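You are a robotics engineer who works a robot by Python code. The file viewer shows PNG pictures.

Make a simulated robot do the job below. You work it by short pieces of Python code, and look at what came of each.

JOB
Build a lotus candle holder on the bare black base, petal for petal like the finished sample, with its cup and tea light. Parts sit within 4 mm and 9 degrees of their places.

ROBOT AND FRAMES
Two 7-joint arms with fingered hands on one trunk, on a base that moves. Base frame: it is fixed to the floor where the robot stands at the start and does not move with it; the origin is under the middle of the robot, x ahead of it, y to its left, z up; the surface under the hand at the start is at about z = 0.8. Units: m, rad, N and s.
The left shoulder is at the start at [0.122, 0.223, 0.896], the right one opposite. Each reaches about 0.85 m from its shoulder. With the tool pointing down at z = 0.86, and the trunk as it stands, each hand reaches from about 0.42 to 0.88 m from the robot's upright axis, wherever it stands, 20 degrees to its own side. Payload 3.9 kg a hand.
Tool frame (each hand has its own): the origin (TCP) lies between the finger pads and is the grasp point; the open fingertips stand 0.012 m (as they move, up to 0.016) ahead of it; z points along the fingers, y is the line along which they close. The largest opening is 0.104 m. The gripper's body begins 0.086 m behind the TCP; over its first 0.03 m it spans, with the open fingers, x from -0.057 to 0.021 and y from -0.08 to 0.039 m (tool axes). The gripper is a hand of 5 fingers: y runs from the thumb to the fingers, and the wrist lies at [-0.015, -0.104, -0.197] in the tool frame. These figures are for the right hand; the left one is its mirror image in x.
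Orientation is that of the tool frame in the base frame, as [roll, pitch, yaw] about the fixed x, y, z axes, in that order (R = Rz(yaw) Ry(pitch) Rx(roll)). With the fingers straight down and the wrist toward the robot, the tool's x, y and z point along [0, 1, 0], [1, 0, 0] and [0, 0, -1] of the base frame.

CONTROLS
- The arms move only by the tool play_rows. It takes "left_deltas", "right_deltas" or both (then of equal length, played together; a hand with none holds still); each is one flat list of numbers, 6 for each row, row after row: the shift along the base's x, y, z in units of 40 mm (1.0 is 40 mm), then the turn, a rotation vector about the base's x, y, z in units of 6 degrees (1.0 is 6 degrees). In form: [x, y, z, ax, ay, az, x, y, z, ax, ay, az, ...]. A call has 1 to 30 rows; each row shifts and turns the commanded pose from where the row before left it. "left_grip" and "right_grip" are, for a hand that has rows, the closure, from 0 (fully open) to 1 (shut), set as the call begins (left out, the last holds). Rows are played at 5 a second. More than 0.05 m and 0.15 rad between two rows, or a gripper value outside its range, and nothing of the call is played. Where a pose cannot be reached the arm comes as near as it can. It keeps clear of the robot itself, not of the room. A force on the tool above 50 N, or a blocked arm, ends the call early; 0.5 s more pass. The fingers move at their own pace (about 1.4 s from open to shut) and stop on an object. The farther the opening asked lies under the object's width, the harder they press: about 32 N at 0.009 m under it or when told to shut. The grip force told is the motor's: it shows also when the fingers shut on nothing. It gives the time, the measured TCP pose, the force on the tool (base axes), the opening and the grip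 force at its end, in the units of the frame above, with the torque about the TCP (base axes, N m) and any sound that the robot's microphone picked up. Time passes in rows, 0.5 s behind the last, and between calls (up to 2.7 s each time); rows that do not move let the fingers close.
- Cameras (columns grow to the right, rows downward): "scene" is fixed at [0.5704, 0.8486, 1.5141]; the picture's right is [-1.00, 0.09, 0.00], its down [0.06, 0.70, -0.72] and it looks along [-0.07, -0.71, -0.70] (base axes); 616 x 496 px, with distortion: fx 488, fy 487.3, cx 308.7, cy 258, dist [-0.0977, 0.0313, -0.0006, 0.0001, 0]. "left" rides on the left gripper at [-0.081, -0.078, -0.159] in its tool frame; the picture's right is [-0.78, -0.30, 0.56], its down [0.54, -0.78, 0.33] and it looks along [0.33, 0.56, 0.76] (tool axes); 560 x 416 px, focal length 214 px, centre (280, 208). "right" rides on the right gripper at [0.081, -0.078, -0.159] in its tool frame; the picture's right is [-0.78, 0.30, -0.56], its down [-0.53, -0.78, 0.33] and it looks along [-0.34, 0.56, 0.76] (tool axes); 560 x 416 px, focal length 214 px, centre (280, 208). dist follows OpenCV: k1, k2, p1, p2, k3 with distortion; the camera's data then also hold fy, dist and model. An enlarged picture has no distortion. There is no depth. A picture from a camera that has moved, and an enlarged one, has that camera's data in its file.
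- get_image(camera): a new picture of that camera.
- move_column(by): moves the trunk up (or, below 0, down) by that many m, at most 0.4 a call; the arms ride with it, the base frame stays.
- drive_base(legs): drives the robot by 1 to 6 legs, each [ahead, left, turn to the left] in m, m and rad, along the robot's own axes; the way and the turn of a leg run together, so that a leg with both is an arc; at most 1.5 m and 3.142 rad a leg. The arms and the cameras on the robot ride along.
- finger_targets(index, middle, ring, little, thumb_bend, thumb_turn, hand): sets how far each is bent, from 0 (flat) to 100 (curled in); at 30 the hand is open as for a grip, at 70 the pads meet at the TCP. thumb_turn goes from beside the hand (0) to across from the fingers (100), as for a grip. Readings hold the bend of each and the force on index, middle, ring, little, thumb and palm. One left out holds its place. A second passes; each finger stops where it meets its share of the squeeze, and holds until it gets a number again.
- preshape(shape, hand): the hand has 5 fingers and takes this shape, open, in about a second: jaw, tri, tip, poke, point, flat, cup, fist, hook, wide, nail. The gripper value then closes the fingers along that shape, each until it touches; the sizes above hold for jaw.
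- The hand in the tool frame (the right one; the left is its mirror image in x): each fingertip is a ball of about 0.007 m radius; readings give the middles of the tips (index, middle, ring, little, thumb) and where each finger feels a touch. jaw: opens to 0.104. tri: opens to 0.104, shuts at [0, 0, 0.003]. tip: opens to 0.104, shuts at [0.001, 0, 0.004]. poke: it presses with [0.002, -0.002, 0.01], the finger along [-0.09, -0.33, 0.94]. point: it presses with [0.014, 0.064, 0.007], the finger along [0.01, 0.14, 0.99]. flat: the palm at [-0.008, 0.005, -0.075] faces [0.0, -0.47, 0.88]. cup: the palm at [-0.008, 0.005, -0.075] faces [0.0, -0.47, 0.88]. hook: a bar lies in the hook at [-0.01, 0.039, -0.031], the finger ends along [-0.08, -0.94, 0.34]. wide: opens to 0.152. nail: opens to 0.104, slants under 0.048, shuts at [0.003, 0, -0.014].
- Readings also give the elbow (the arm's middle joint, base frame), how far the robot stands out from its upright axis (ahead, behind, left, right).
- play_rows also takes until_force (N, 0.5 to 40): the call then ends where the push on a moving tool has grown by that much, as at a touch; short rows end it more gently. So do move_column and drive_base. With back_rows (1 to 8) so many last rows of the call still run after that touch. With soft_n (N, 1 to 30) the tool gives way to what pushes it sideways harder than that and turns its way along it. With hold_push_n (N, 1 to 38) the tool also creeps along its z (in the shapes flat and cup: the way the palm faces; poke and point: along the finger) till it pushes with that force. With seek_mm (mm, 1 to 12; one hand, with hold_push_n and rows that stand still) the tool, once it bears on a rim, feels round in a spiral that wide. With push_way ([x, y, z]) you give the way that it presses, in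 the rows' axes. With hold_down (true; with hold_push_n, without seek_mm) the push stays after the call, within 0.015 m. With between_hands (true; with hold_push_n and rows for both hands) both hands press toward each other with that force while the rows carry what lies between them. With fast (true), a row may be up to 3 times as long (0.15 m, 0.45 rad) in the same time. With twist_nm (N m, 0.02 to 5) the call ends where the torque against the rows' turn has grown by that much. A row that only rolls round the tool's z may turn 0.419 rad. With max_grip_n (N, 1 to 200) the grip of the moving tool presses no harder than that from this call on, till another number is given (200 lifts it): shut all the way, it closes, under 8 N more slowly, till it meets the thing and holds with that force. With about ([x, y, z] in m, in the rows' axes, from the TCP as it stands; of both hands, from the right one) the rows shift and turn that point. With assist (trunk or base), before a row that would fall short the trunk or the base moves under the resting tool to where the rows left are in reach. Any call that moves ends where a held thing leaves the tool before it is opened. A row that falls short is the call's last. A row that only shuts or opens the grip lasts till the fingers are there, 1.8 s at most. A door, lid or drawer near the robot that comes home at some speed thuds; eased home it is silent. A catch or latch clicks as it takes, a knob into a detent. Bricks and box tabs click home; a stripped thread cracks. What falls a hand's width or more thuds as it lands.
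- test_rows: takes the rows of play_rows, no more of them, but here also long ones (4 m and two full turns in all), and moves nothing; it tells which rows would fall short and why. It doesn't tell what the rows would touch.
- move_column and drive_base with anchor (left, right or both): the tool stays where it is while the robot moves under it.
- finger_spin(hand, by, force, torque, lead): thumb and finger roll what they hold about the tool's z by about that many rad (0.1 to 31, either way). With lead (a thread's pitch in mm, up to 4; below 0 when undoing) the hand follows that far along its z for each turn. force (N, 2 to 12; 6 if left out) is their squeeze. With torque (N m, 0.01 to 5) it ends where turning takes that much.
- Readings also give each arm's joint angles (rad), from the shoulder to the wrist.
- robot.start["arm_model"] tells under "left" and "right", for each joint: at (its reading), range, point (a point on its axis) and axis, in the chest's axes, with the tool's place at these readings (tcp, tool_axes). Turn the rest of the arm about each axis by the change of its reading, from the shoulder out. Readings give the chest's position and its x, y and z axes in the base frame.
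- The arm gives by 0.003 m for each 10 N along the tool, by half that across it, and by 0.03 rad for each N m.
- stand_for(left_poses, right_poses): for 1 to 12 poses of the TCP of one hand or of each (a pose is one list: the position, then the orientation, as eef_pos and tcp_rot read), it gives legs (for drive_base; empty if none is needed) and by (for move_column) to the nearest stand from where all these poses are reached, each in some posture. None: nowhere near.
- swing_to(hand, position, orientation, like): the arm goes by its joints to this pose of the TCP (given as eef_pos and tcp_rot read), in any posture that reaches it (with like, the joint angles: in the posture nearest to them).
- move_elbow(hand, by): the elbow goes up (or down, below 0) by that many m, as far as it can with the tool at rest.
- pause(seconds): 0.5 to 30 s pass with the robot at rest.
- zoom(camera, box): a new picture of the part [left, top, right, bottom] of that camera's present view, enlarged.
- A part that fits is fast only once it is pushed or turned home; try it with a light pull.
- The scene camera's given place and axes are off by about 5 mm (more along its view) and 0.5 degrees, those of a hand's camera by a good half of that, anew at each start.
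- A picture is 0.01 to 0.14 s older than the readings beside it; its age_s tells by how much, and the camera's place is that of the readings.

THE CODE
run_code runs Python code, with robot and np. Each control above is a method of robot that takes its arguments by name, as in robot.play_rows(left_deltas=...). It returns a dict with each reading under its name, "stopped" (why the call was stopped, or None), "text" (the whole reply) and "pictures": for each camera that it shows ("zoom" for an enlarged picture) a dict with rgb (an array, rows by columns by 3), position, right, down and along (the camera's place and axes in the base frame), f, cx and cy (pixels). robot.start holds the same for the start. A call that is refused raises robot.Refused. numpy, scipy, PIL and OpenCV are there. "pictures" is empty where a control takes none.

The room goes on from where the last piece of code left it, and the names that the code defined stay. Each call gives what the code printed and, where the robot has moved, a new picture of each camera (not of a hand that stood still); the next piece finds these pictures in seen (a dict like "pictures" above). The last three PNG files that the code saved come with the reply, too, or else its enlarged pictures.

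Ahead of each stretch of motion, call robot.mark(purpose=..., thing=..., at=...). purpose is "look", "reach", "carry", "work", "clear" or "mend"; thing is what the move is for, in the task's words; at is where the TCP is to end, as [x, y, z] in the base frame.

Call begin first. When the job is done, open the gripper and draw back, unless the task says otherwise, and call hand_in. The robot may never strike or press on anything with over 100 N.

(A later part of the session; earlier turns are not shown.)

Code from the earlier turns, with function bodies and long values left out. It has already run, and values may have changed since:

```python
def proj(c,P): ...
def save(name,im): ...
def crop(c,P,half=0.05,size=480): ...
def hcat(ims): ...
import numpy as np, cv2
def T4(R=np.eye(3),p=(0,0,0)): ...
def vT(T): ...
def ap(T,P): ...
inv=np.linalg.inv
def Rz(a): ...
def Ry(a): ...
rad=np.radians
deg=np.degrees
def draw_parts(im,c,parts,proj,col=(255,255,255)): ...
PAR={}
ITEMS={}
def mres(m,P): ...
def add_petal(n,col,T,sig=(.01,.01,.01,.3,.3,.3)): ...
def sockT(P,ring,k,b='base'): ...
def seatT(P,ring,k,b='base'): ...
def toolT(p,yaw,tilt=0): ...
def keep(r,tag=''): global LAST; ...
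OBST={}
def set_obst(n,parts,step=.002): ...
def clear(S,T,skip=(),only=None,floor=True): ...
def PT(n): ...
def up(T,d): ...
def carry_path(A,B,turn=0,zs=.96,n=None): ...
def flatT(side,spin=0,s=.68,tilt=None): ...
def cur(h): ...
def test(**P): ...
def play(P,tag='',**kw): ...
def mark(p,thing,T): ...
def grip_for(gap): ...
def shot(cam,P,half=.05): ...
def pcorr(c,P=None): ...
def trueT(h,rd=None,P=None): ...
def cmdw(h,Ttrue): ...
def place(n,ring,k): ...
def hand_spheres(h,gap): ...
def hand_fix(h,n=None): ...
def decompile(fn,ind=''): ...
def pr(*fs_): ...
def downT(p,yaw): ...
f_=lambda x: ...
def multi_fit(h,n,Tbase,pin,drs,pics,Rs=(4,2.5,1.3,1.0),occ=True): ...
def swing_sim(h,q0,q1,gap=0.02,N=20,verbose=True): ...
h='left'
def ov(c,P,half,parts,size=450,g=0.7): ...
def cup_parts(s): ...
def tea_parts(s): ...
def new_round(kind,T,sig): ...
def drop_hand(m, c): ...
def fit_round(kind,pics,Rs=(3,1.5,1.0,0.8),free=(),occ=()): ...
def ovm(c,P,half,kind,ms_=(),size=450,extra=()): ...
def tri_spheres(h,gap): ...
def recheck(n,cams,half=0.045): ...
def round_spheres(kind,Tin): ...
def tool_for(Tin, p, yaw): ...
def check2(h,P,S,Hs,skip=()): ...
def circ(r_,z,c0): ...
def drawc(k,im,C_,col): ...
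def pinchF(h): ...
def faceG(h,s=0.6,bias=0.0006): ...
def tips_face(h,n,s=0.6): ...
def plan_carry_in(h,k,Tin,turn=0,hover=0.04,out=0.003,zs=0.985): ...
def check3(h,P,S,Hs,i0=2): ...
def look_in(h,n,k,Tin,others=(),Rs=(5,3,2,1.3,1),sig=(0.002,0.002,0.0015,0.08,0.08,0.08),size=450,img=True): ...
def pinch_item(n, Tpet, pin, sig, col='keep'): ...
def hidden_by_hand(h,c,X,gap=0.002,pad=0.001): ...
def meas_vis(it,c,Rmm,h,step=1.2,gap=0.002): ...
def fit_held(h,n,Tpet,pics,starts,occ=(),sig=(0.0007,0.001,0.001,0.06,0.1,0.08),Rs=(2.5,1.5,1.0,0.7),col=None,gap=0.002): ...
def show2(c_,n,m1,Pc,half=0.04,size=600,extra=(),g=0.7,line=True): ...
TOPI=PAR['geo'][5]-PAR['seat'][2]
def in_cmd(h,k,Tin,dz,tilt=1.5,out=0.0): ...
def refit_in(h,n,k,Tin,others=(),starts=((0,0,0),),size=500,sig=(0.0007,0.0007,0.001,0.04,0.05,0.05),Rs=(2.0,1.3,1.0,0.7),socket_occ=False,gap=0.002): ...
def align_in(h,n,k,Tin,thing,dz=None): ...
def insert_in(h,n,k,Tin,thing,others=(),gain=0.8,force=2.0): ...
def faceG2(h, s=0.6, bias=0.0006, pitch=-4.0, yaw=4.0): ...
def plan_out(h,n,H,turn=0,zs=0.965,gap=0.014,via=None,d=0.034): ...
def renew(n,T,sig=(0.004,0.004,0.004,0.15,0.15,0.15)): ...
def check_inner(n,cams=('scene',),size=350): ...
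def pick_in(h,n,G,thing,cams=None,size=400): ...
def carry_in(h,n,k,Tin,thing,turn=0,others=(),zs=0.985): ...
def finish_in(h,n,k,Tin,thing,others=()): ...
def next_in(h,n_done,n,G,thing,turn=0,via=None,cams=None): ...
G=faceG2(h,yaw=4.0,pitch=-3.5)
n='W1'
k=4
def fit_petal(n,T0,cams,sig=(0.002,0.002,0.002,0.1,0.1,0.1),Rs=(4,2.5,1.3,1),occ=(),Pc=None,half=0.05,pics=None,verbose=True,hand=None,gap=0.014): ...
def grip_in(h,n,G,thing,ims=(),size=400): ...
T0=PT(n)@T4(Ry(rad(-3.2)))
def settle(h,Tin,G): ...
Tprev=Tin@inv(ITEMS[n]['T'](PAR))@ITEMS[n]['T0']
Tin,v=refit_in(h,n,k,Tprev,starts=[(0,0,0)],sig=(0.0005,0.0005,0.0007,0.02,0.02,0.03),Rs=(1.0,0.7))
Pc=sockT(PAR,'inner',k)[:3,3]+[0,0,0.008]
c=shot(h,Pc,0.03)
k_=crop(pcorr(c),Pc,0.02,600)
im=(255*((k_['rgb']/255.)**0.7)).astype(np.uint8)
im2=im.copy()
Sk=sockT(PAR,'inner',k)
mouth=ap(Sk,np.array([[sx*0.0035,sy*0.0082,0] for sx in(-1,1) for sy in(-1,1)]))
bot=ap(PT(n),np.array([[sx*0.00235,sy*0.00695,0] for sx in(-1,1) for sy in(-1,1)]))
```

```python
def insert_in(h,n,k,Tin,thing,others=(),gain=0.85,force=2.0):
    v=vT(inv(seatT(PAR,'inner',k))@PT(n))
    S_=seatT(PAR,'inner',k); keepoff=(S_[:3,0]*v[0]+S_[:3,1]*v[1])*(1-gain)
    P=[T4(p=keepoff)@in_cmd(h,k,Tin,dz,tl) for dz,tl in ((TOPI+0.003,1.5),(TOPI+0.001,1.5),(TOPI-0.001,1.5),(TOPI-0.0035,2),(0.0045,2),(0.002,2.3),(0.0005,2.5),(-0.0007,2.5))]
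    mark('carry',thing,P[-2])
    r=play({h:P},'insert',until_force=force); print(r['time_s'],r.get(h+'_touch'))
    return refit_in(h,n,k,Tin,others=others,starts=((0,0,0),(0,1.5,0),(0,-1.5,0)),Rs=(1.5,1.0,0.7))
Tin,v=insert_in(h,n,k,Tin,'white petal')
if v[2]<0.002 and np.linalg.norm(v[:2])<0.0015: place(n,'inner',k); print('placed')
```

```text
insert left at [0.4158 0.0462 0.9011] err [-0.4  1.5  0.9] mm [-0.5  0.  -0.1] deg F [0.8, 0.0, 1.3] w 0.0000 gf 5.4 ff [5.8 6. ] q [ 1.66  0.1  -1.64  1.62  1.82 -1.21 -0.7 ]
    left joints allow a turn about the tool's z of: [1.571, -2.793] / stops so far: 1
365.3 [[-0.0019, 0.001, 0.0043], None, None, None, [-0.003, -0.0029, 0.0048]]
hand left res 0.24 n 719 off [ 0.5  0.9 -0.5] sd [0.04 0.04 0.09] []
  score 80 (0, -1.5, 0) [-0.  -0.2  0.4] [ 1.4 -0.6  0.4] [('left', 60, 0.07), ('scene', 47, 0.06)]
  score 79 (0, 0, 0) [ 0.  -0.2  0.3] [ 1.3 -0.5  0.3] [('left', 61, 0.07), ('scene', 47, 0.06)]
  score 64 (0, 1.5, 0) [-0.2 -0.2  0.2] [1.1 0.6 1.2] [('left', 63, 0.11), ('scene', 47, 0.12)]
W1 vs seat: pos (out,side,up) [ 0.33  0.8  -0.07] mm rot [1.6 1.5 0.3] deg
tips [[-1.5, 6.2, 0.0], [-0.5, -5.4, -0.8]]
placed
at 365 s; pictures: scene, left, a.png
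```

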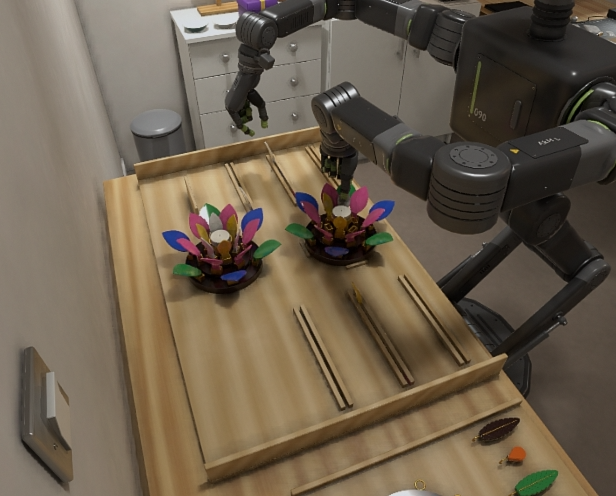

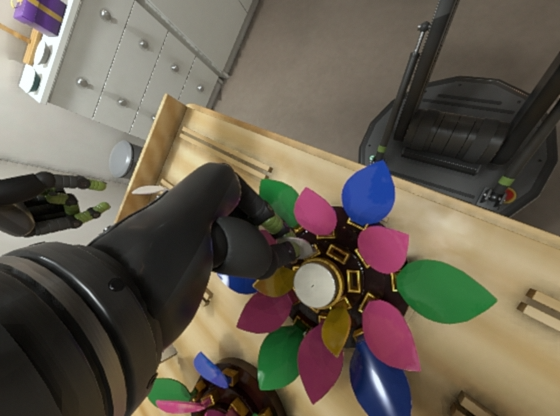

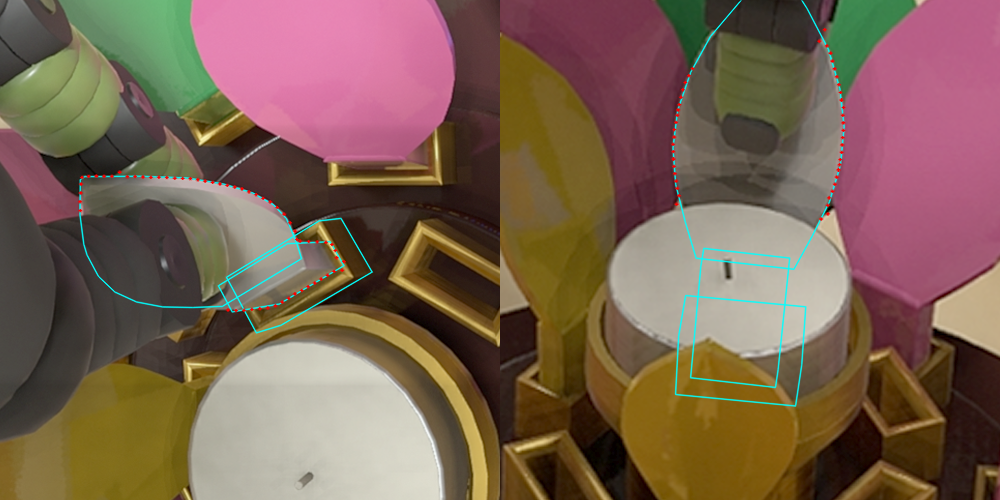

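```python
G=faceG2(h,yaw=1.5,pitch=-3.0,bias=0.0); n='Y2'; k=3
ITEMS['Y2']=add_petal('Y2_b','yellow',ITEMS['Y2']['T0'],(0.003,0.003,0.0005,0.05,0.05,0.04)); set_obst('Y2',ITEMS['Y2']['fn'](PAR),0.0015)
print(PT('Y2'))
if next_in(h,'W1',n,G,'yellow petal'):
    Tin=pick_in(h,n,G,'yellow petal')
```

```text
[[ 0.9619 -0.2709  0.0359  0.4181]
 [ 0.2708  0.9626  0.0091  0.2654]
 [-0.037   0.001   0.9993  0.8089]
 [ 0.      0.      0.      1.    ]]
yaw turn 125 rows 21 first [(4.2, 'W1'), (4.5, 'W1'), (10.5, 'W1'), (23.7, 'W1'), (28.7, 'W1')] later (18.4, 'Y2') margin 0.48
every row is in reach
left fingertips at the last pose, as now bent (base frame): [[0.434, 0.269, 0.855], [0.44, 0.282, 0.917], [0.434, 0.297, 0.925], [0.431, 0.309, 0.93], [0.424, 0.266, 0.861]]
release+go left at [0.4416 0.2737 0.8996] err [ 0.8  0.1 -2.9] mm [-0.1  0.2 -0. ] deg F [1.2, -0.6, 1.0] w 0.0126 gf 0.1 ff [0. 0.] q [ 1.89  0.62 -1.93  1.95  1.3  -1.23  1.41]
    left joints allow a turn about the tool's z of: [3.665, -2.443] / stops so far: 1
370.9
hand left res 0.27 n 542 off [ 0.  -0.7 -1.4] sd [0.05 0.07 0.14] []
Y2 change [0.8 0.6 0. ] [ 0.4 -0.8 -0.3] [('left', 50, 0.11)] sd [0.17 0.53 0.3 ] [0.6 0.2 0.7]
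6 (4.5, 'Y2') every row is in reach
left fingertips at
descend left at [0.4311 0.2709 0.8633] err [0.7 1.4 2.3] mm [ 0.1 -0.2  0.1] deg F [0.0, -1.0, -0.3] w 0.0126 gf 0.1 ff [0. 0.] q [ 1.83  0.61 -1.99  2.    1.17 -1.19  1.51]
    left joints allow a turn about the tool's z of: [3.84, -2.269] / stops so far: 1
373.0
hand left res 0.25 n 429 off [-0.6 -1.1  0.2] sd [0.04 0.06 0.12] []
Y2 change [ 0.5 -0.1 -0. ] [-0.1 -0.7 -1.2] [('left', 53, 0.04)] sd [0.24 0.44 0.3 ] [0.5 0.3 0.7]
tips [[1.7, 16.2, -2.3], [0.1, -14.8, -0.2]]
grip left at [0.4296 0.2694 0.8624] err [-1.3 -0.6 -0.1] mm [0.2 0.2 0.2] deg F [-0.3, -0.5, 0.5] w 0.0000 gf 5.3 ff [5.  5.2] q [ 1.83  0.62 -1.99  2.01  1.16 -1.18  1.51]
    left joints allow a turn about the tool's z of: [3.84, -2.269] / stops so far: 1
374.3 [[-0.0001, 0.001, 0.0041], None, None, None, [0.0002, -0.0032, 0.0037]] [5.0, 0.0, 0.1, 0.0, 5.2, 0.0]
hand left res 0.26 n 434 off [-0.9  0.3 -0.7] sd [0.04 0.07 0.13] []
Y2 change [0.3 0.6 0. ] [-0.1 -0.7 -0.9] [('left', 49, 0.05)] sd [0.21 0.39 0.3 ] [0.5 0.2 0.8]
tips [[-0.7, 6.0, -0.2], [-1.6, -6.9, 0.2]]
at 374 s; pictures: scene, left, a.png
```

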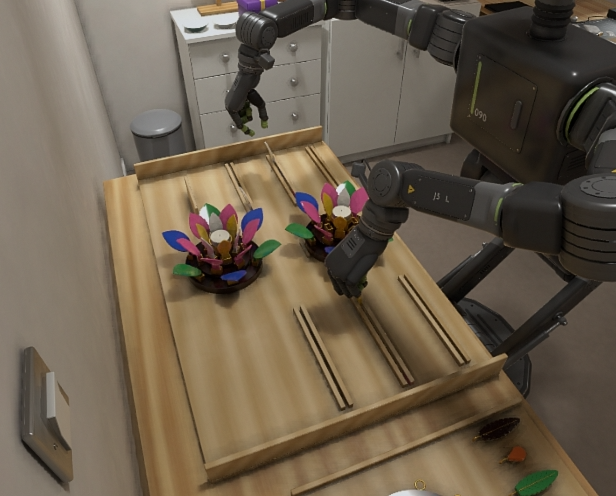

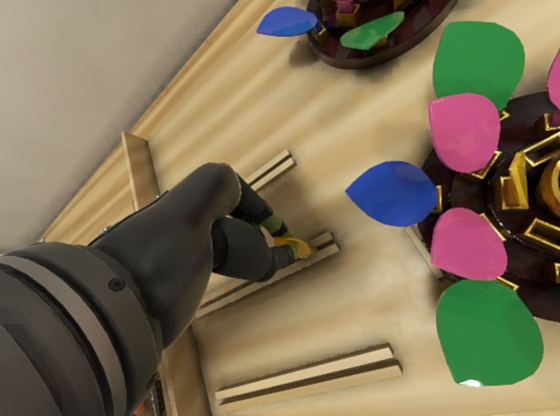

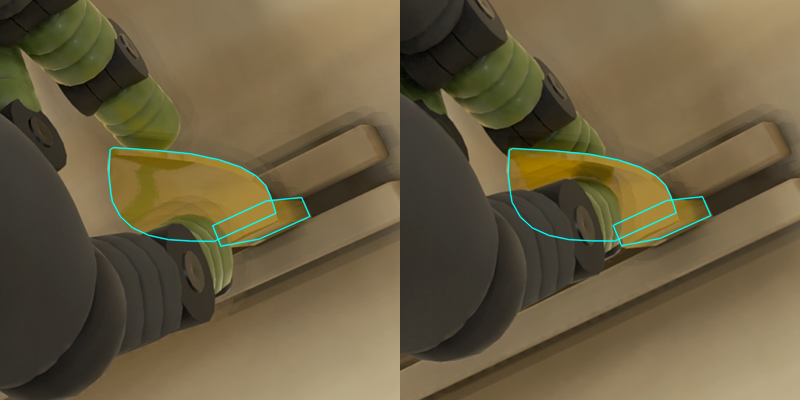

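```python
Tin=settle(h,Tin,G)
Hk=cmdw(h,seatT(PAR,'inner',k)@T4(p=(0.003,0,0.04))@inv(Tin))
dy=carry_path(cur(h),Hk,0)[1]; turn=-1 if dy>0 else 0; print(deg(dy),turn)
ST9=[(0,0,0),(0,3,0),(0,-3,0),(0,6,0),(0,-6,0),(3,0,0),(-3,0,0),(0,3,-5),(0,-3,5),(0,0,6),(0,0,-6)]
Tin,v=carry_in(h,n,k,Tin,'yellow petal',turn=turn)
```

```text
-179.31397468309544 0
yaw turn -179
rows 29 hand (32.6, 'rails') held (9.5, 'cup') margin 0.49
every row is in reach
left fingertips at the last pose, as now bent (base frame): [[0.382, 0.076, 0.895], [0.38, 0.065, 0.953], [0.386, 0.05, 0.961], [0.39, 0.04, 0.967], [0.393, 0.079, 0.9]]
carry left at [0.3843 0.0757 0.9404] err [ 0.4 -0.4 -0.4] mm [ 0.3  0.3 -0.3] deg F [-0.2, 0.3, 0.0] w 0.0000 gf 5.1 ff [6.5 6.5] q [ 1.68  0.09 -1.55  1.62  2.02 -1.6  -1.59]
    left joints allow a turn about the tool's z of: [1.92, -4.014] / stops so far: 1
380.5 [[-0.001, -0.0004, 0.0043], None, None, None, [0.0002, -0.0024, 0.004]]
hand left res 0.23 n 692 off [-0.6 -1.  -1.3] sd [0.05 0.08 0.11] []
  score 76 (0, -3, 5) [-1.2 -0.3  0.6] [ 0.4 -1.5  0.9] [('left', 60, 0.13), ('scene', 98, 0.21)]
  score 75 (0, 0, 6) [-1.2 -0.3  0.6] [ 0.4 -1.5  0.9] [('left', 60, 0.13), ('scene', 98, 0.21)]
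  score 75 (-3, 0, 0) [-1.2 -0.3  0.6] [ 0.4 -1.5  0.9] [('left', 60, 0.14), ('scene', 98, 0.2)]
Y2 vs seat: pos (out,side,up) [ 2.78 -1.26 40.98] mm rot [ 0.2 -1.6  0.6] deg
tips [[-2.4, 6.5, -0.8], [-0.1, -6.0, 0.4]]
at 381 s; pictures: scene, left, a.png
```

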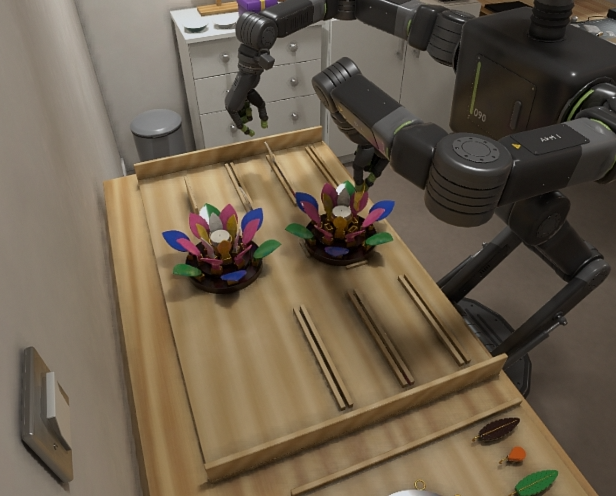

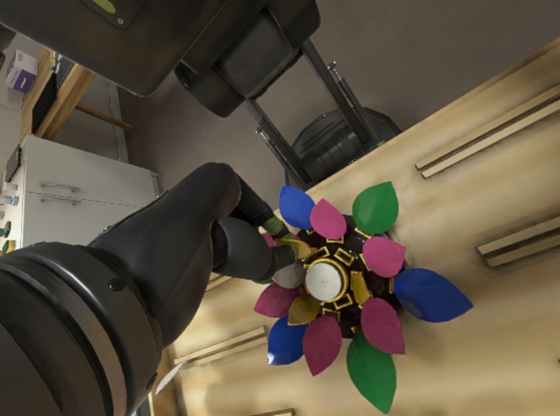

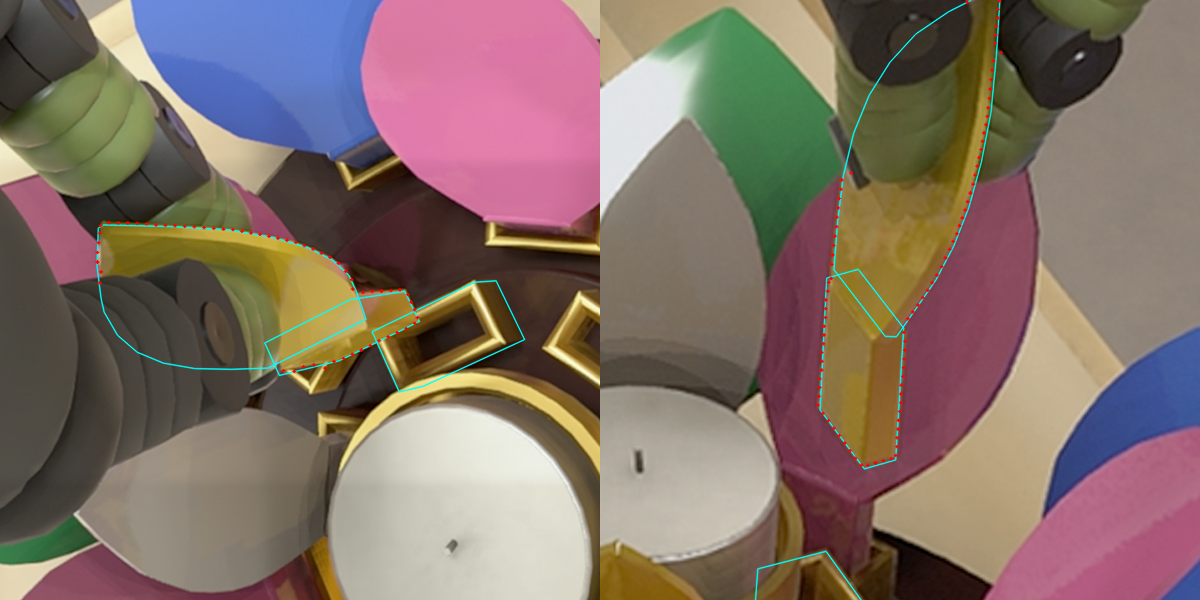

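```python
def finish_in(h,n,k,Tin,thing,others=()):
    if not align_in(h,n,k,Tin,thing): return Tin,None
    if LAST['stopped']:
        return refit_in(h,n,k,Tin,others=others,starts=ST9)[0],None
    T_old=Tin.copy()
    Tin,v=refit_in(h,n,k,Tin,others=others,starts=((0,0,0),),sig=(0.0006,0.0006,0.0008,0.025,0.025,0.03),Rs=(1.3,1.0,0.7))
    d=vT(inv(T_old)@Tin)
    if np.linalg.norm(v[:2])>0.0028 or np.linalg.norm(d[:3])>0.0015 or np.abs(deg(v[3:])-[0,1.5,0]).max()>3:
        print('not inserted',(d[:3]*1000).round(1)); return Tin,None
    Tin,v=insert_in(h,n,k,Tin,thing,others=others)
    if v[2]<0.002 and np.linalg.norm(v[:2])<0.0015: place(n,'inner',k); print('placed')
    return Tin,v
Tin,v=finish_in(h,n,k,Tin,'yellow petal')
```

```text
rows 6 hand (21.4, 'tea') held (3.9, 'cup') every row is in reach
left fingertips at the last pose, as n
align left at [0.3857 0.0748 0.9132] err [ 1.   0.4 -0.7] mm [-0.1 -0.1  0.1] deg F [-0.1, 0.3, -0.3] w 0.0000 gf 5.3 ff [6.5 6.5] q [ 1.65  0.09 -1.59  1.66  1.93 -1.55 -1.58]
    left joints allow a turn about the tool's z of: [1.92, -3.84] / stops so far: 1
hand left res 0.23 n 641 off [ 0.  -0.5 -1.3] sd [0.04 0.06 0.1 ] []
  score 78 (0, 0, 0) [-0.1 -0.3  0.3] [ 0.  -0.2 -0.1] [('left', 60, 0.12), ('scene', 90, 0.18)]
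Y2 vs seat: pos (out,side,up) [-0.63  0.6  14.56] mm rot [ 0.3  1.3 -0.1] deg
tips [[-2.1, 6.7, -0.5], [0.1, -5.8, 0.7]]
STOPPED insert stopped in row 8 (left hand): the force on the tool changed by as much as was asked; the commanded pose now lies on the row's line, as far along as the tool got
insert left at [0.3848 0.0754 0.8991] err [0.5 0.8 1.5] mm [-0.1  0.2 -0.2] deg F [-0.2, -0.5, 1.1] w 0.0000 gf 5.0 ff [6.2 6.7] q [ 1.63  0.09 -1.62  1.67  1.9  -1.52 -1.58]
    left joints allow a turn about the tool's z of: [1.92, -2.793] / stops so far: 1 / stopped in row 8 (left hand): the force on the tool changed by as much as was asked; the commanded pose now lies on the row's line, as far along as the tool got
384.6 [[-0.0014, -0.0014, 0.0038], None, None, None, [-0.0006, -0.0038, 0.0042]]
hand left res 0.26 n 579 off [-0.4  0.4 -1.3] sd [0.05 0.05 0.1 ] []
  score 63 (0, 1.5, 0) [-0.5 -0.  -0.5] [0.4 0.6 0.5] [('left', 59, 0.2), ('scene', 65, 0.12)]
  score 61 (0, 0, 0) [-0.4  0.   0. ] [ 2.1 -1.1  1. ] [('left', 58, 0.1), ('scene', 66, 0.25)]
  score 60 (0, -1.5, 0) [-0.4 -0.   0.2] [ 2.  -1.3  0.6] [('left', 57, 0.13), ('scene', 69, 0.21)]
Y2 vs seat: pos (out,side,up) [-0.99 -0.63  0.09] mm rot [0.4 2.9 0.4] deg
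tips [[-2.2, 7.0, -1.3], [0.2, -5.5, 0.0]]
placed
at 385 s; pictures: scene, left, a.png
```

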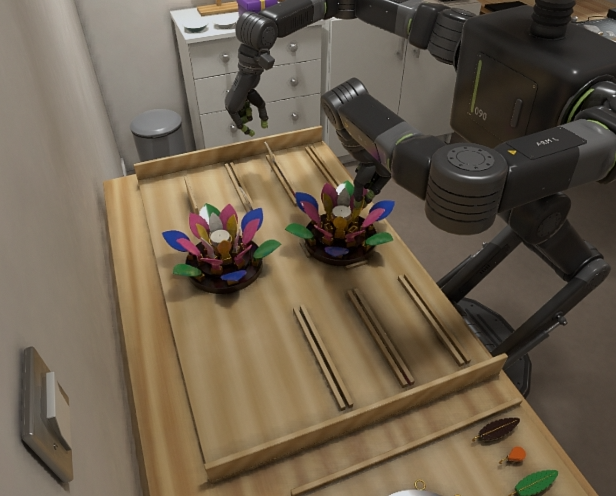

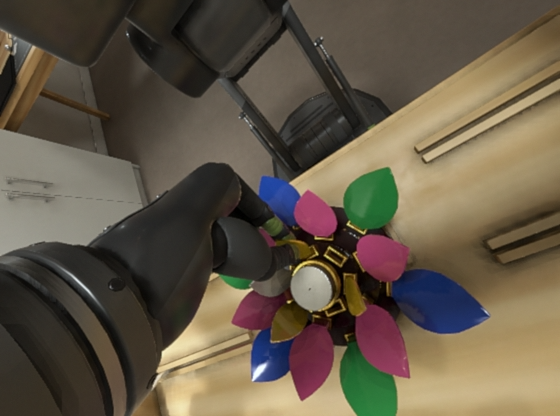

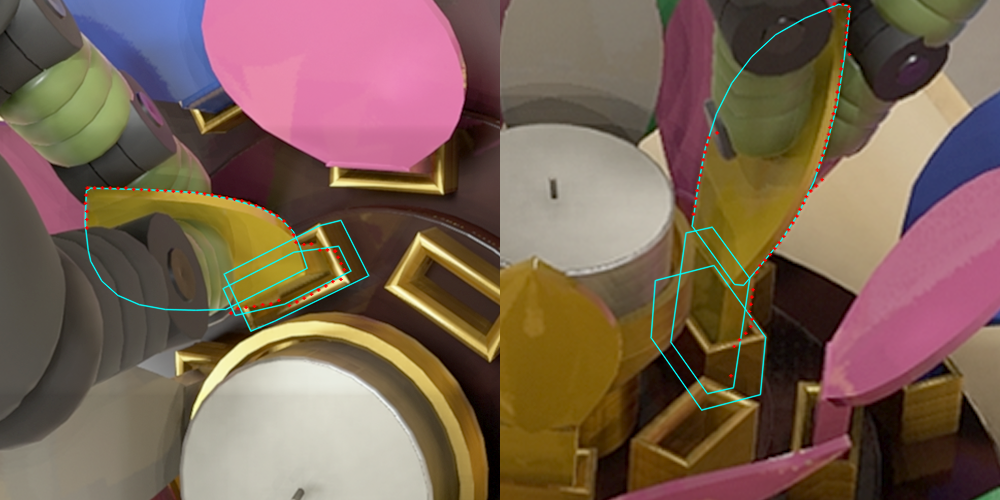

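```python
Hp=toolT((0.36,0.385,0.955),rad(-76))
P,cl=plan_out(h,'Y2',Hp,zs=0.98)
t2=test(left=P); print(t2[:200])
if cl>0.002 and t2.startswith('every'):
    mark('clear','yellow petal',Hp)
    r=play({h:P},'release+park',left_grip=grip_for(0.014)); print(r['time_s'])
    hand_fix(h)
    ims=[]
    for x in ('Y2','W1','Y3'): ims+=check_inner(x,('scene','left'),size=300)
    save('a.png',hcat(ims))
```

```text
yaw turn 86 rows 17 first [(2.8, 'Y2'), (3.1, 'Y2'), (8.2, 'Y2'), (22.7, 'Y2'), (38.1, 'Y2')] later (40.1, 'P1') margin 0.49
every row is in reach
left fingertips at the last pose, as now bent (base frame): [[0.358, 0.38, 0.952], [0.366, 0.389, 1.013], [0.382, 0.395, 1.02], [0.394, 0.399, 1.025], [0.357, 0.393, 0.953]]
release+park left at [0.3599 0.3846 0.9543] err [-0.1 -0.4 -0.7] mm [0.5 0.2 0.1] deg F [0.0, -0.1, 0.0] w 0.0135 gf 0.0 ff [0.  0.1] q [ 1.63  1.16 -1.51  1.82  2.12 -1.28 -1.05]
    left joints allow a turn about the tool's z of: [2.443, -3.491] / stops so far: 1
390.0
hand left res 0.24 n 896 off [-0.3 -0.8 -0.3] sd [0.1  0.11 0.22] []
[('scene', 78, 0.03), ('left', 80, 0.05)] Y2 vs seat: pos (out,side,up) [-0.55 -0.2  -0.28] mm rot [-0.   2.5  0.4] deg
[('scene', 74, 0.05), ('left', 88, 0.05)] W1 vs seat: pos (out,side,up) [-0.39  0.32 -0.16] mm rot [0.2 2.4 0.3] deg
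[('scene', 76, 0.03), ('left', 78, 0.07)] Y3 vs seat: pos (out,side,up) [-0.43  0.02 -0.22] mm rot [-0.2  2.2 -0.3] deg
at 390 s; pictures: scene, left, a.png
```

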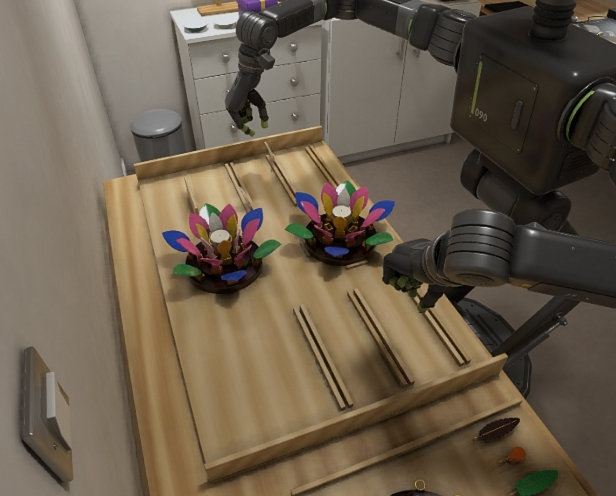

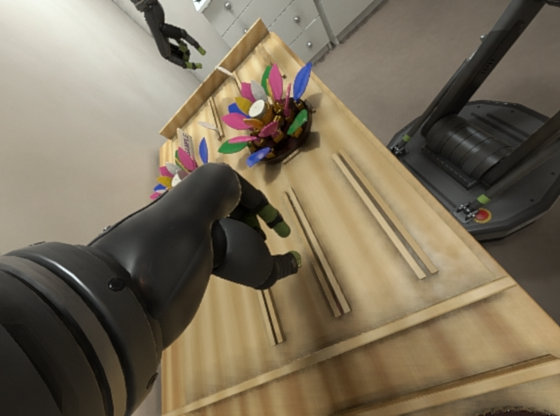

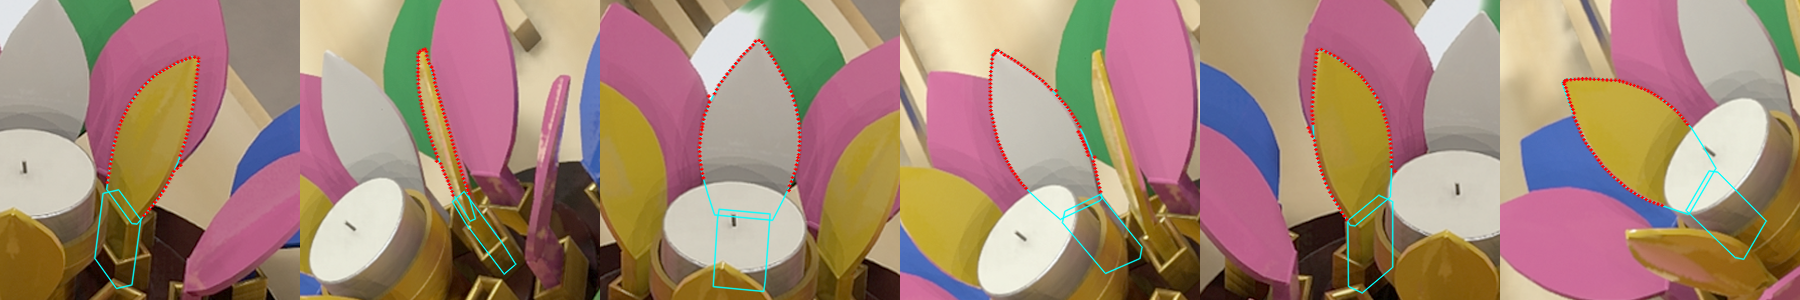

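```python
h='right'; n='W3'
hand_fix(h)
T0=T4(Rz(rad(15.4))@Ry(rad(2)),np.r_[PT(n)[:2,3],0.809])
best=[]
Pc=ap(T0,(0.006,0,0.035)); pics=[shot(c_,Pc,0.05) for c_ in (h,'scene','left')]
for dy_ in (-0.004,0,0.004):
    pics,m1=fit_petal(n,T0@T4(p=(0,dy_,0)),(h,'scene','left'),sig=(0.002,0.004,0.0003,0.015,0.02,0.015),Rs=(4,2.5,1.5,1),pics=pics)
    best.append((sum(np.exp(-(mres(m,PAR)/0.3)**2).sum() for m in m1),ITEMS[n],m1))
best.sort(key=lambda x:-x[0]); print([round(b[0]) for b in best]); ITEMS[n]=best[0][1]; m1=best[0][2]
print(PT(n)); set_obst(n,ITEMS[n]['fn'](PAR),0.0015)
save('a.png',hcat([show2(c_,n,m1,Pc,0.045,500) for c_ in pics]))
```

```text
hand right res 0.08 n 39 off [-1.2  0.1 -0.1] sd [0.19 0.25 0.32] []
W3 change [1.9 1.5 0.3] [-0.3 -0.4 -0.9] [('right', 67, 0.16), ('scene', 103, 0.4), ('left', 136, 0.21)] sd [0.08 0.23 0.16] [0.3 0.1 0.2]
W3 change [ 1.8 -2.4  0.3] [-0.2 -0.3 -1. ] [('right', 68, 0.09), ('scene', 107, 0.4), ('left', 137, 0.21)] sd [0.08 0.18 0.16] [0.2 0.1 0.2]
W3 change [ 0.9 -3.5  0.2] [ 2.3  0.4 -2.1] [('right', 70, 0.28), ('scene', 114, 0.68), ('left', 133, 0.15)] sd [0.09 0.32 0.16] [0.3 0.1 0.2]
[152, 151, 138]
[[ 0.968  -0.2493  0.0277  0.5533]
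 [ 0.2491  0.9684  0.011  -0.2264]
 [-0.0296 -0.0038  0.9996  0.8092]
 [ 0.      0.      0.      1.    ]]
at 390 s; pictures: a.png
```

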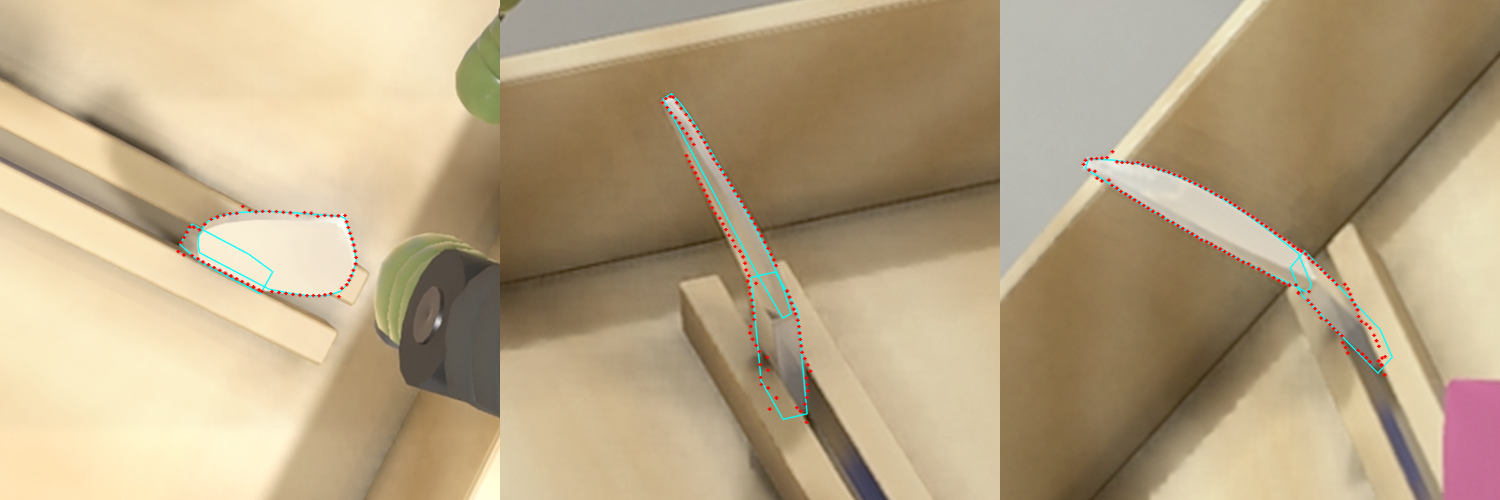

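```python
G=faceG2(h,yaw=1.5,pitch=-3.0,bias=0.0); k=2
A=cmdw(h,PT(n)@G); Bk=seatT(PAR,'inner',k)@T4(p=(0,0,0.04))@G
Wc,dy=carry_path(up(A,0.03),Bk,0,zs=0.98); print(deg(dy),test(right=[A]+Wc+[up(Bk,-0.04)])[:250])
Tin=pick_in(h,n,G,'white petal')
```

```text
121.03296012686765 every row is in reach
right fingertips at the last pose, as now bent (base frame): [[0.388, 0.126, 0.892], [0.4, 0.124, 0.947], [0.414, 0.134, 0.957], [0.421, 0.142, 0.963], [0.411, 0.1, 0.902]]
8 (4.5, 'W3') every row is in reach
right fingertips a
descend right at [ 0.5651 -0.2235  0.8637] err [ 0.4 -1.1  0.9] mm [ 0.3  0.2 -0.1] deg F [0.4, 0.8, 0.6] w 0.0184 gf 0.1 ff [0.1 0. ] q [ 1.74  1.42 -1.86  1.97  1.24 -1.11  0.77]
    right joints allow a turn about the tool's z of: [2.618, -3.316] / stops so far: 1
393.1
hand right res 0.09 n 69 off [-0.4 -0.4  0.8] sd [0.11 0.15 0.2 ] []
W3 change [-0.2 -0.1 -0. ] [0.1 0.3 0.3] [('right', 70, 0.08)] sd [0.14 0.23 0.3 ] [0.3 0.2 0.6]
tips [[-1.7, 18.1, -1.5], [0.6, -18.8, 0.8]]
grip right at [ 0.565  -0.2235  0.8632] err [-0.8 -0.3 -0.1] mm [-0.5 -0.1  0.2] deg F [0.1, 0.2, 0.5] w 0.0002 gf 4.6 ff [7.2 7.1] q [ 1.74  1.42 -1.86  1.97  1.24 -1.12  0.76]
    right joints allow a turn about the tool's z of: [2.618, -3.316] / stops so far: 1
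394.4 [[0.0011, -0.0006, 0.0042], None, None, None, [0.0, -0.0054, 0.0042]] [7.2, 0.0, 0.0, 0.0, 7.1, 0.0]
hand right res 0.07 n 37 off [-1.3 -0.1 -0.3] sd [0.28 0.49 0.37] []
W3 change [-0.3 -0.6  0. ] [-1.2 -0.   0.5] [('right', 48, 0.28)] sd [0.14 0.25 0.3 ] [0.4 0.3 1.1]
tips [[-0.5, 3.8, -0.1], [-1.0, -9.5, -0.3]]
at 394 s; pictures: scene, right, a.png
```

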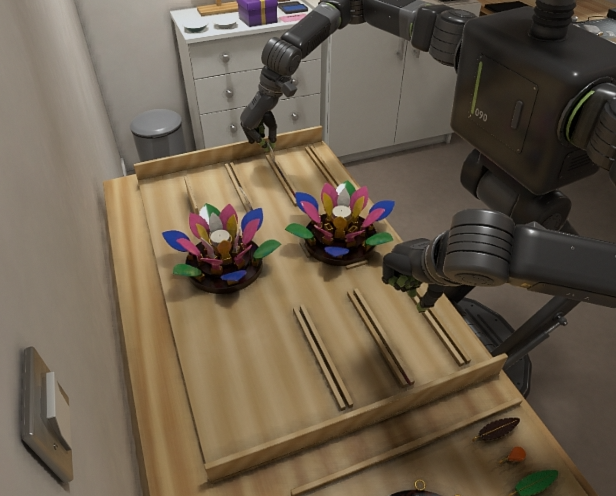

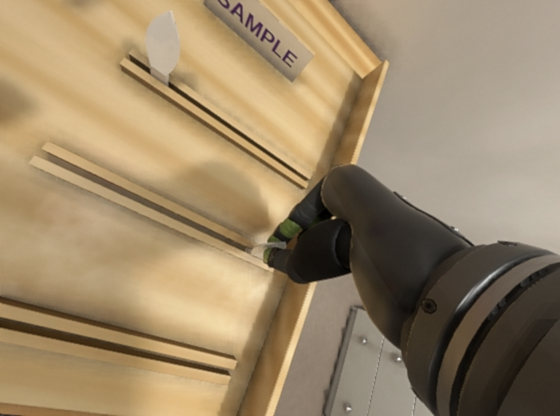

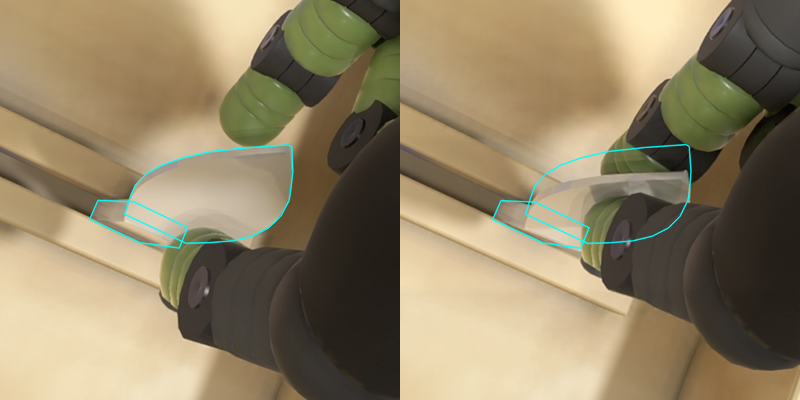

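```python
def post_grip(h,n):
    T0=ITEMS[n]['T0'].copy(); pics=[shot(h,ap(T0,(0.006,0,0.032)),0.05)]; best=[]
    for a in (0,-1.5,-3,-4.5):
        _,m1=fit_petal(n,T0@T4(Ry(rad(a))),(h,),sig=(0.001,0.001,0.0003,0.03,0.03,0.04),Rs=(1.5,1.2,0.8),pics=pics,verbose=False)
        best.append((sum(np.exp(-(mres(m,PAR)/0.2)**2).sum() for m in m1),a,ITEMS[n]))
    best.sort(key=lambda x:-x[0]); ITEMS[n]=best[0][2]; print([(round(b[0]),b[1]) for b in best],tips_face(h,n),'tilt',deg(np.arcsin(-PT(n)[2,0])).round(1))
    return inv(trueT(h))@PT(n)
Tin=settle(h,post_grip(h,n),G)
Tin,v=carry_in(h,n,k,Tin,'white petal',others=('left',))
```

```text
[(41, -3), (40, -4.5), (31, -1.5), (21, 0)] [[0.6, 7.4, -0.3], [0.2, -5.8, -1.5]] tilt -2.1
yaw turn 121
rows 22 hand (33.3, 'rails') held (10.0, 'cup') margin 0.40
every row is in reach
right fingertips at the last pose, as now bent (base frame): [[0.392, 0.121, 0.895], [0.395, 0.132, 0.949], [0.409, 0.142, 0.958], [0.417, 0.149, 0.964], [0.402, 0.113, 0.899]]
carry right at [0.3952 0.1211 0.9399] err [ 0.7  0.9 -1.4] mm [ 0.4  0.2 -0.2] deg F [0.3, -0.2, -0.1] w 0.0002 gf 5.0 ff [6.9 6.8] q [ 1.72  0.5  -1.62  1.92  1.86 -1.18 -0.61]
    right joints allow a turn about the tool's z of: [3.142, -2.618] / stops so far: 1
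400.1 [[0.0014, -0.0013, 0.0042], None, None, None, [0.0011, -0.0049, 0.0043]]
hand right res 0.26 n 752 off [-0.1  0.  -0.4] sd [0.05 0.08 0.11] []
hand left res 0.21 n 789 off [ 0.9 -1.   1. ] sd [0.13 0.14 0.23] []
  score 100 (0, -6, 0) [-0.3  1.   0.9] [ 1.4 -5.4  4. ] [('right', 59, 0.13), ('scene', 61, 0.24), ('left', 76, 0.15)]
  score 98 (0, -3, 5) [-0.3  1.   0.9] [ 1.5 -5.3  3.9] [('right', 59, 0.14), ('scene', 61, 0.23), ('left', 76, 0.15)]
  score 98 (0, -3, 0) [-0.3  1.   0.9] [ 1.5 -5.3  3.9] [('right', 59, 0.14), ('scene', 61, 0.23), ('left', 76, 0.15)]
W3 vs seat: pos (out,side,up) [ 9.08 -0.55 38.77] mm rot [ 1.1 -5.7  3.8] deg
tips [[-1.0, 7.5, 0.6], [-0.9, -5.5, 0.5]]
at 400 s; pictures: scene, right, a.png
```

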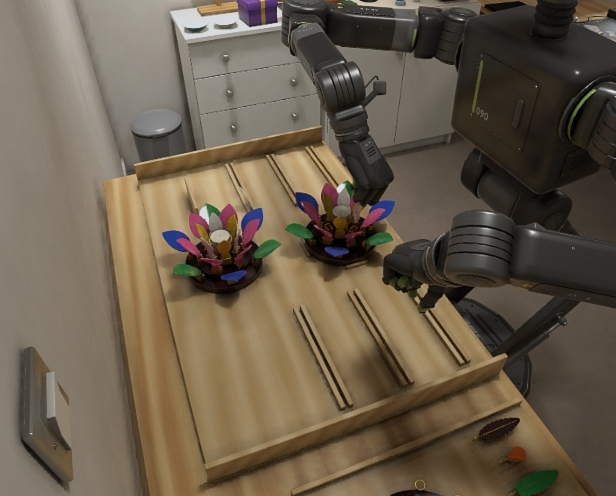

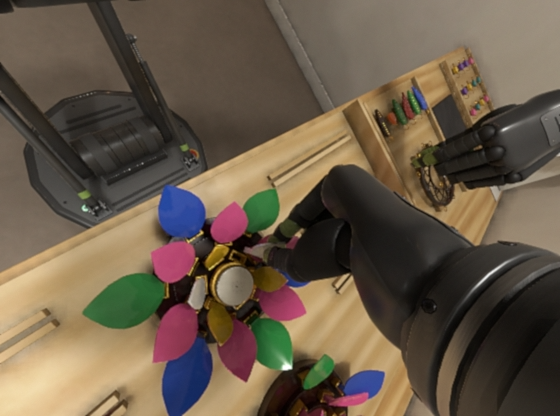

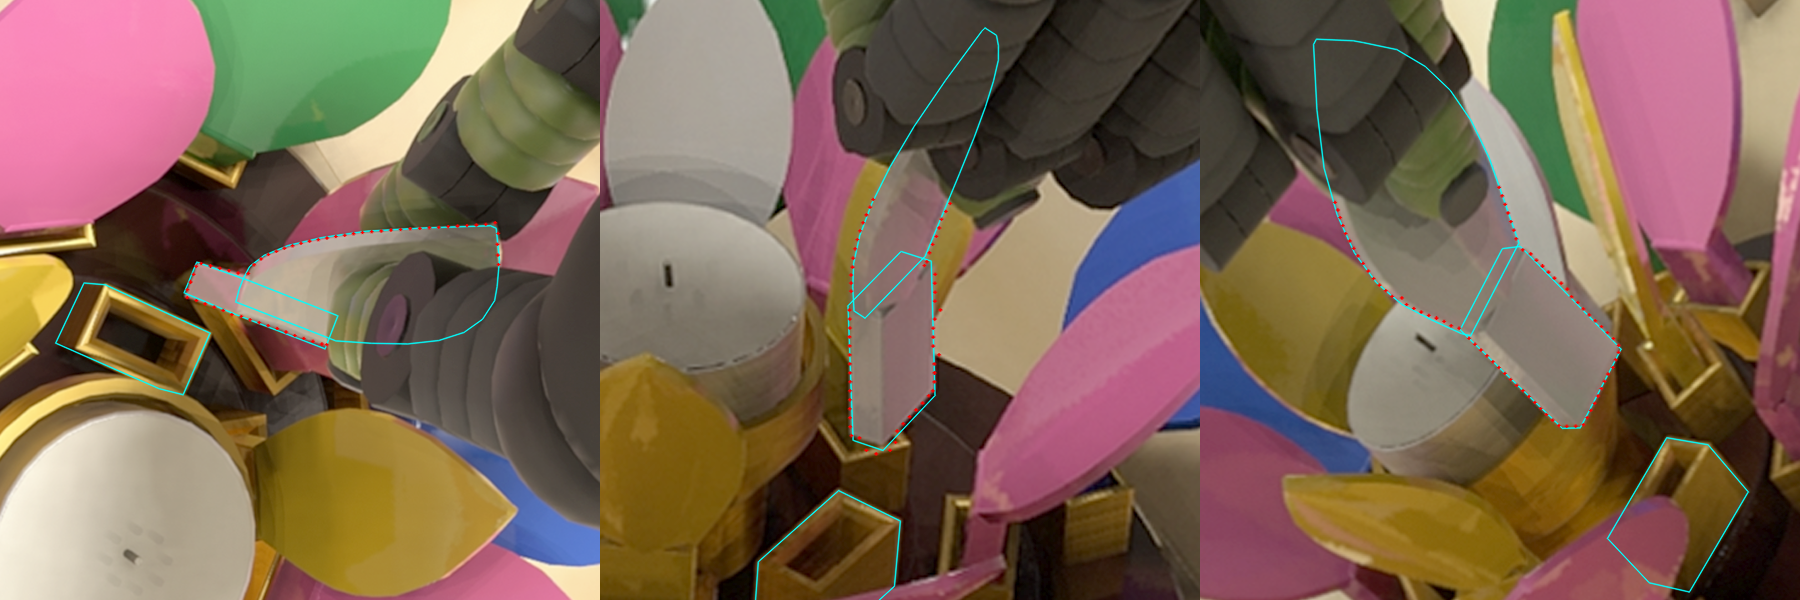

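```python
D=trueT(h)[:3,3]-cur(h)[:3,3]
B=T4(p=D)@in_cmd(h,k,Tin,0,2.5)
cs=[clear(hand_spheres(h,g),B) for g in (0.002,0.014)]; print([f_(x) for x in cs])
if min(cs)[0]>0.002:
    Tin,v=finish_in(h,n,k,Tin,'white petal',others=('left',))
```

```text
[(11.2, 'P6'), (8.2, 'P6')]
rows 7 hand (22.5, 'tea') held (3.6, 'cup') every row is in reach
right fingertips at the last pose, as 
align right at [0.3951 0.1175 0.9154] err [-1.4 -1.2  0.6] mm [-0.3 -0.1 -0. ] deg F [-0.3, 0.1, 0.3] w 0.0002 gf 4.5 ff [6.8 6.8] q [ 1.74  0.45 -1.7   1.96  1.71 -1.18 -0.44]
    right joints allow a turn about the tool's z of: [2.967, -2.793] / stops so far: 1
hand right res 0.26 n 699 off [-1.   0.1 -0.2] sd [0.04 0.07 0.11] []
hand left res 0.26 n 739 off [ 0.9 -1.   0.8] sd [0.13 0.15 0.24] []
  score 90 (0, 0, 0) [ 0.1 -0.   0.5] [ 0.2  0.1 -0. ] [('right', 59, 0.1), ('scene', 50, 0.18), ('left', 47, 0.12)]
W3 vs seat: pos (out,side,up) [-0.16  1.26 16.11] mm rot [ 0.3  1.8 -0.1] deg
tips [[-0.9, 7.6, 1.1], [-0.8, -5.4, 0.9]]
STOPPED insert stopped in row 8 (right hand): the force on the tool changed by as much as was asked; the commanded pose now lies on the row's line, as far along as the tool got
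insert right at [0.3962 0.1193 0.9004] err [1.  0.9 2. ] mm [-0.1  0.3 -0.3] deg F [-0.2, -0.1, 1.1] w 0.0002 gf 5.0 ff [6.8 7. ] q [ 1.74  0.44 -1.74  1.95  1.68 -1.15 -0.43]
    right joints allow a turn about the tool's z of: [2.967, -2.793] / stops so far: 1 / stopped in row 8 (right hand): the force on the tool changed by as much as was asked; the commanded pose now lies on the row's line, as far along as the tool got
405.0 [[0.0016, -0.0006, 0.0033], None, None, None, [0.001, -0.0054, 0.0042]]
hand right res 0.26 n 667 off [-0.7  0.1  1. ] sd [0.04 0.06 0.11] []
hand left res 0.25 n 687 off [ 0.8 -1.   0.7] sd [0.13 0.15 0.25] []
  score 56 (0, -1.5, 0) [0.1 0.2 0.6] [-0.  -0.8 -0.4] [('right', 59, 0.1), ('scene', 26, 0.18), ('left', 25, 0.25)]
  score 53 (0, 0, 0) [0.  0.2 0.5] [ 0.4 -0.3 -0. ] [('right', 58, 0.07), ('scene', 28, 0.22), ('left', 23, 0.26)]
  score 53 (0, 1.5, 0) [0.  0.2 0.3] [ 0.4 -0.1 -0.1] [('right', 58, 0.09), ('scene', 28, 0.3), ('left', 24, 0.22)]
W3 vs seat: pos (out,side,up) [ 0.3  -0.3   0.56] mm rot [ 0.3  1.4 -0.6] deg
tips [[-1.1, 7.7, 1.7], [-1.0, -5.3, 1.4]]
placed
at 405 s; pictures: scene, right, a.png
```

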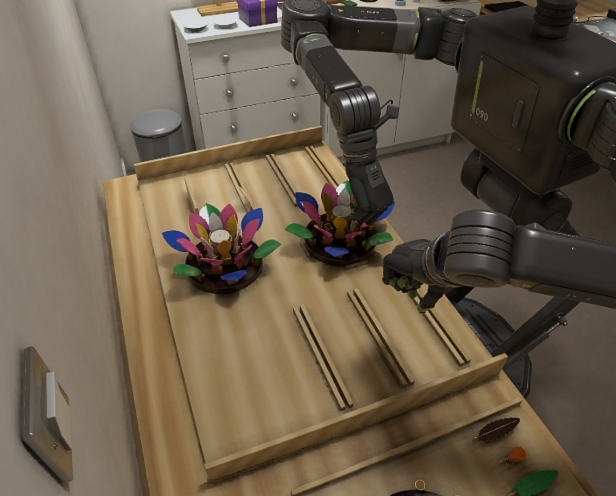

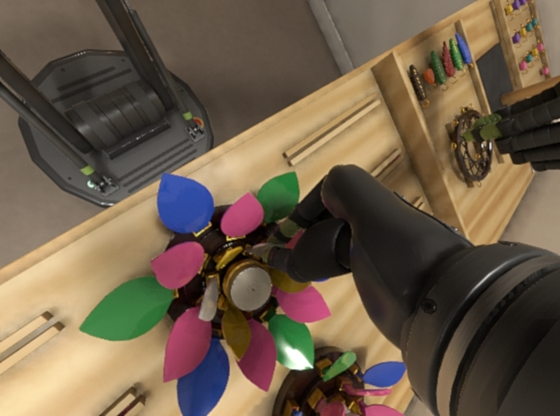

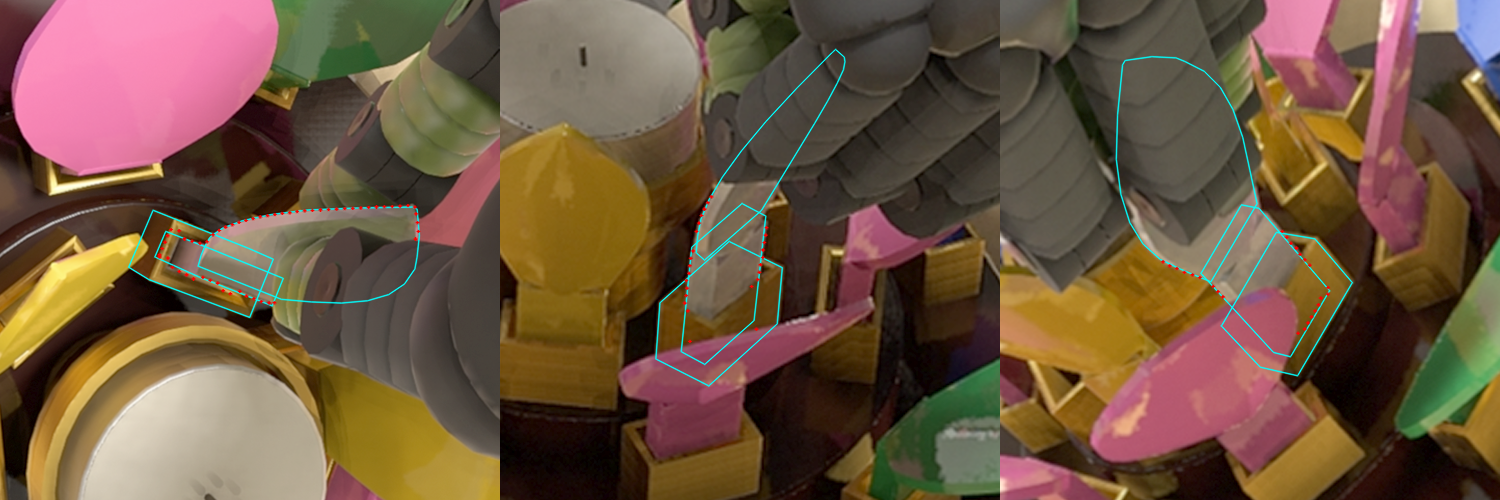

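```python
G=faceG2(h,yaw=0.0,pitch=0.0,bias=-0.001); n='W2'; k=0
if next_in(h,'W3',n,G,'white petal',cams=(h,)):
    Tin=pick_in(h,n,G,'white petal')
    if Tin is not None: Tin=post_grip(h,n)
```

```text
yaw turn -114 rows 20 first [(1.8, 'W3'), (2.1, 'W3'), (8.3, 'W3'), (21.2, 'W3'), (25.6, 'W3')] later (19.2, 'W2') margin 0.57
every row is in reach
right fingertips at the last pose, as now bent (base frame): [[0.631, -0.038, 0.858], [0.647, -0.044, 0.917], [0.651, -0.06, 0.925], [0.654, -0.071, 0.93], [0.619, -0.043, 0.862]
NOT PLAYED
at 405 s; pictures: scene
```

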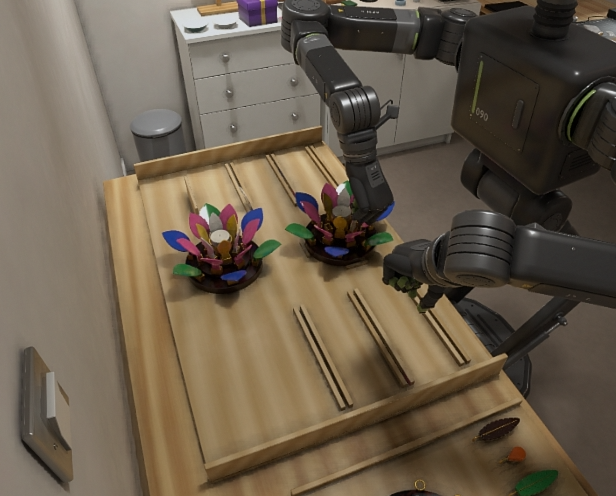

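```python
for g in (0.014,0.016,0.018):
    S=hand_spheres(h,g); X=ap(trueT(h),S[:,:3]); d=OBST['W3'].query(X)[0]-S[:,3]
    print(g,'index %.1f thumb %.1f rest %.1f (sphere %d)'%(d[:5].min()*1000,d[5:10].min()*1000,d[10:].min()*1000,10+d[10:].argmin()),f_(clear(S,trueT(h),skip=('W3',))))
```

```text
0.014 index 10.0 thumb 1.7 rest 9.1 (sphere 19) (7.8, 'P6')
0.016 index 11.0 thumb 2.7 rest 9.8 (sphere 19) (7.1, 'P6')
0.018 index 12.0 thumb 3.7 rest 10.5 (sphere 19) (6.3, 'P6')
at 405 s; pictures: none, as the robot has not moved
```

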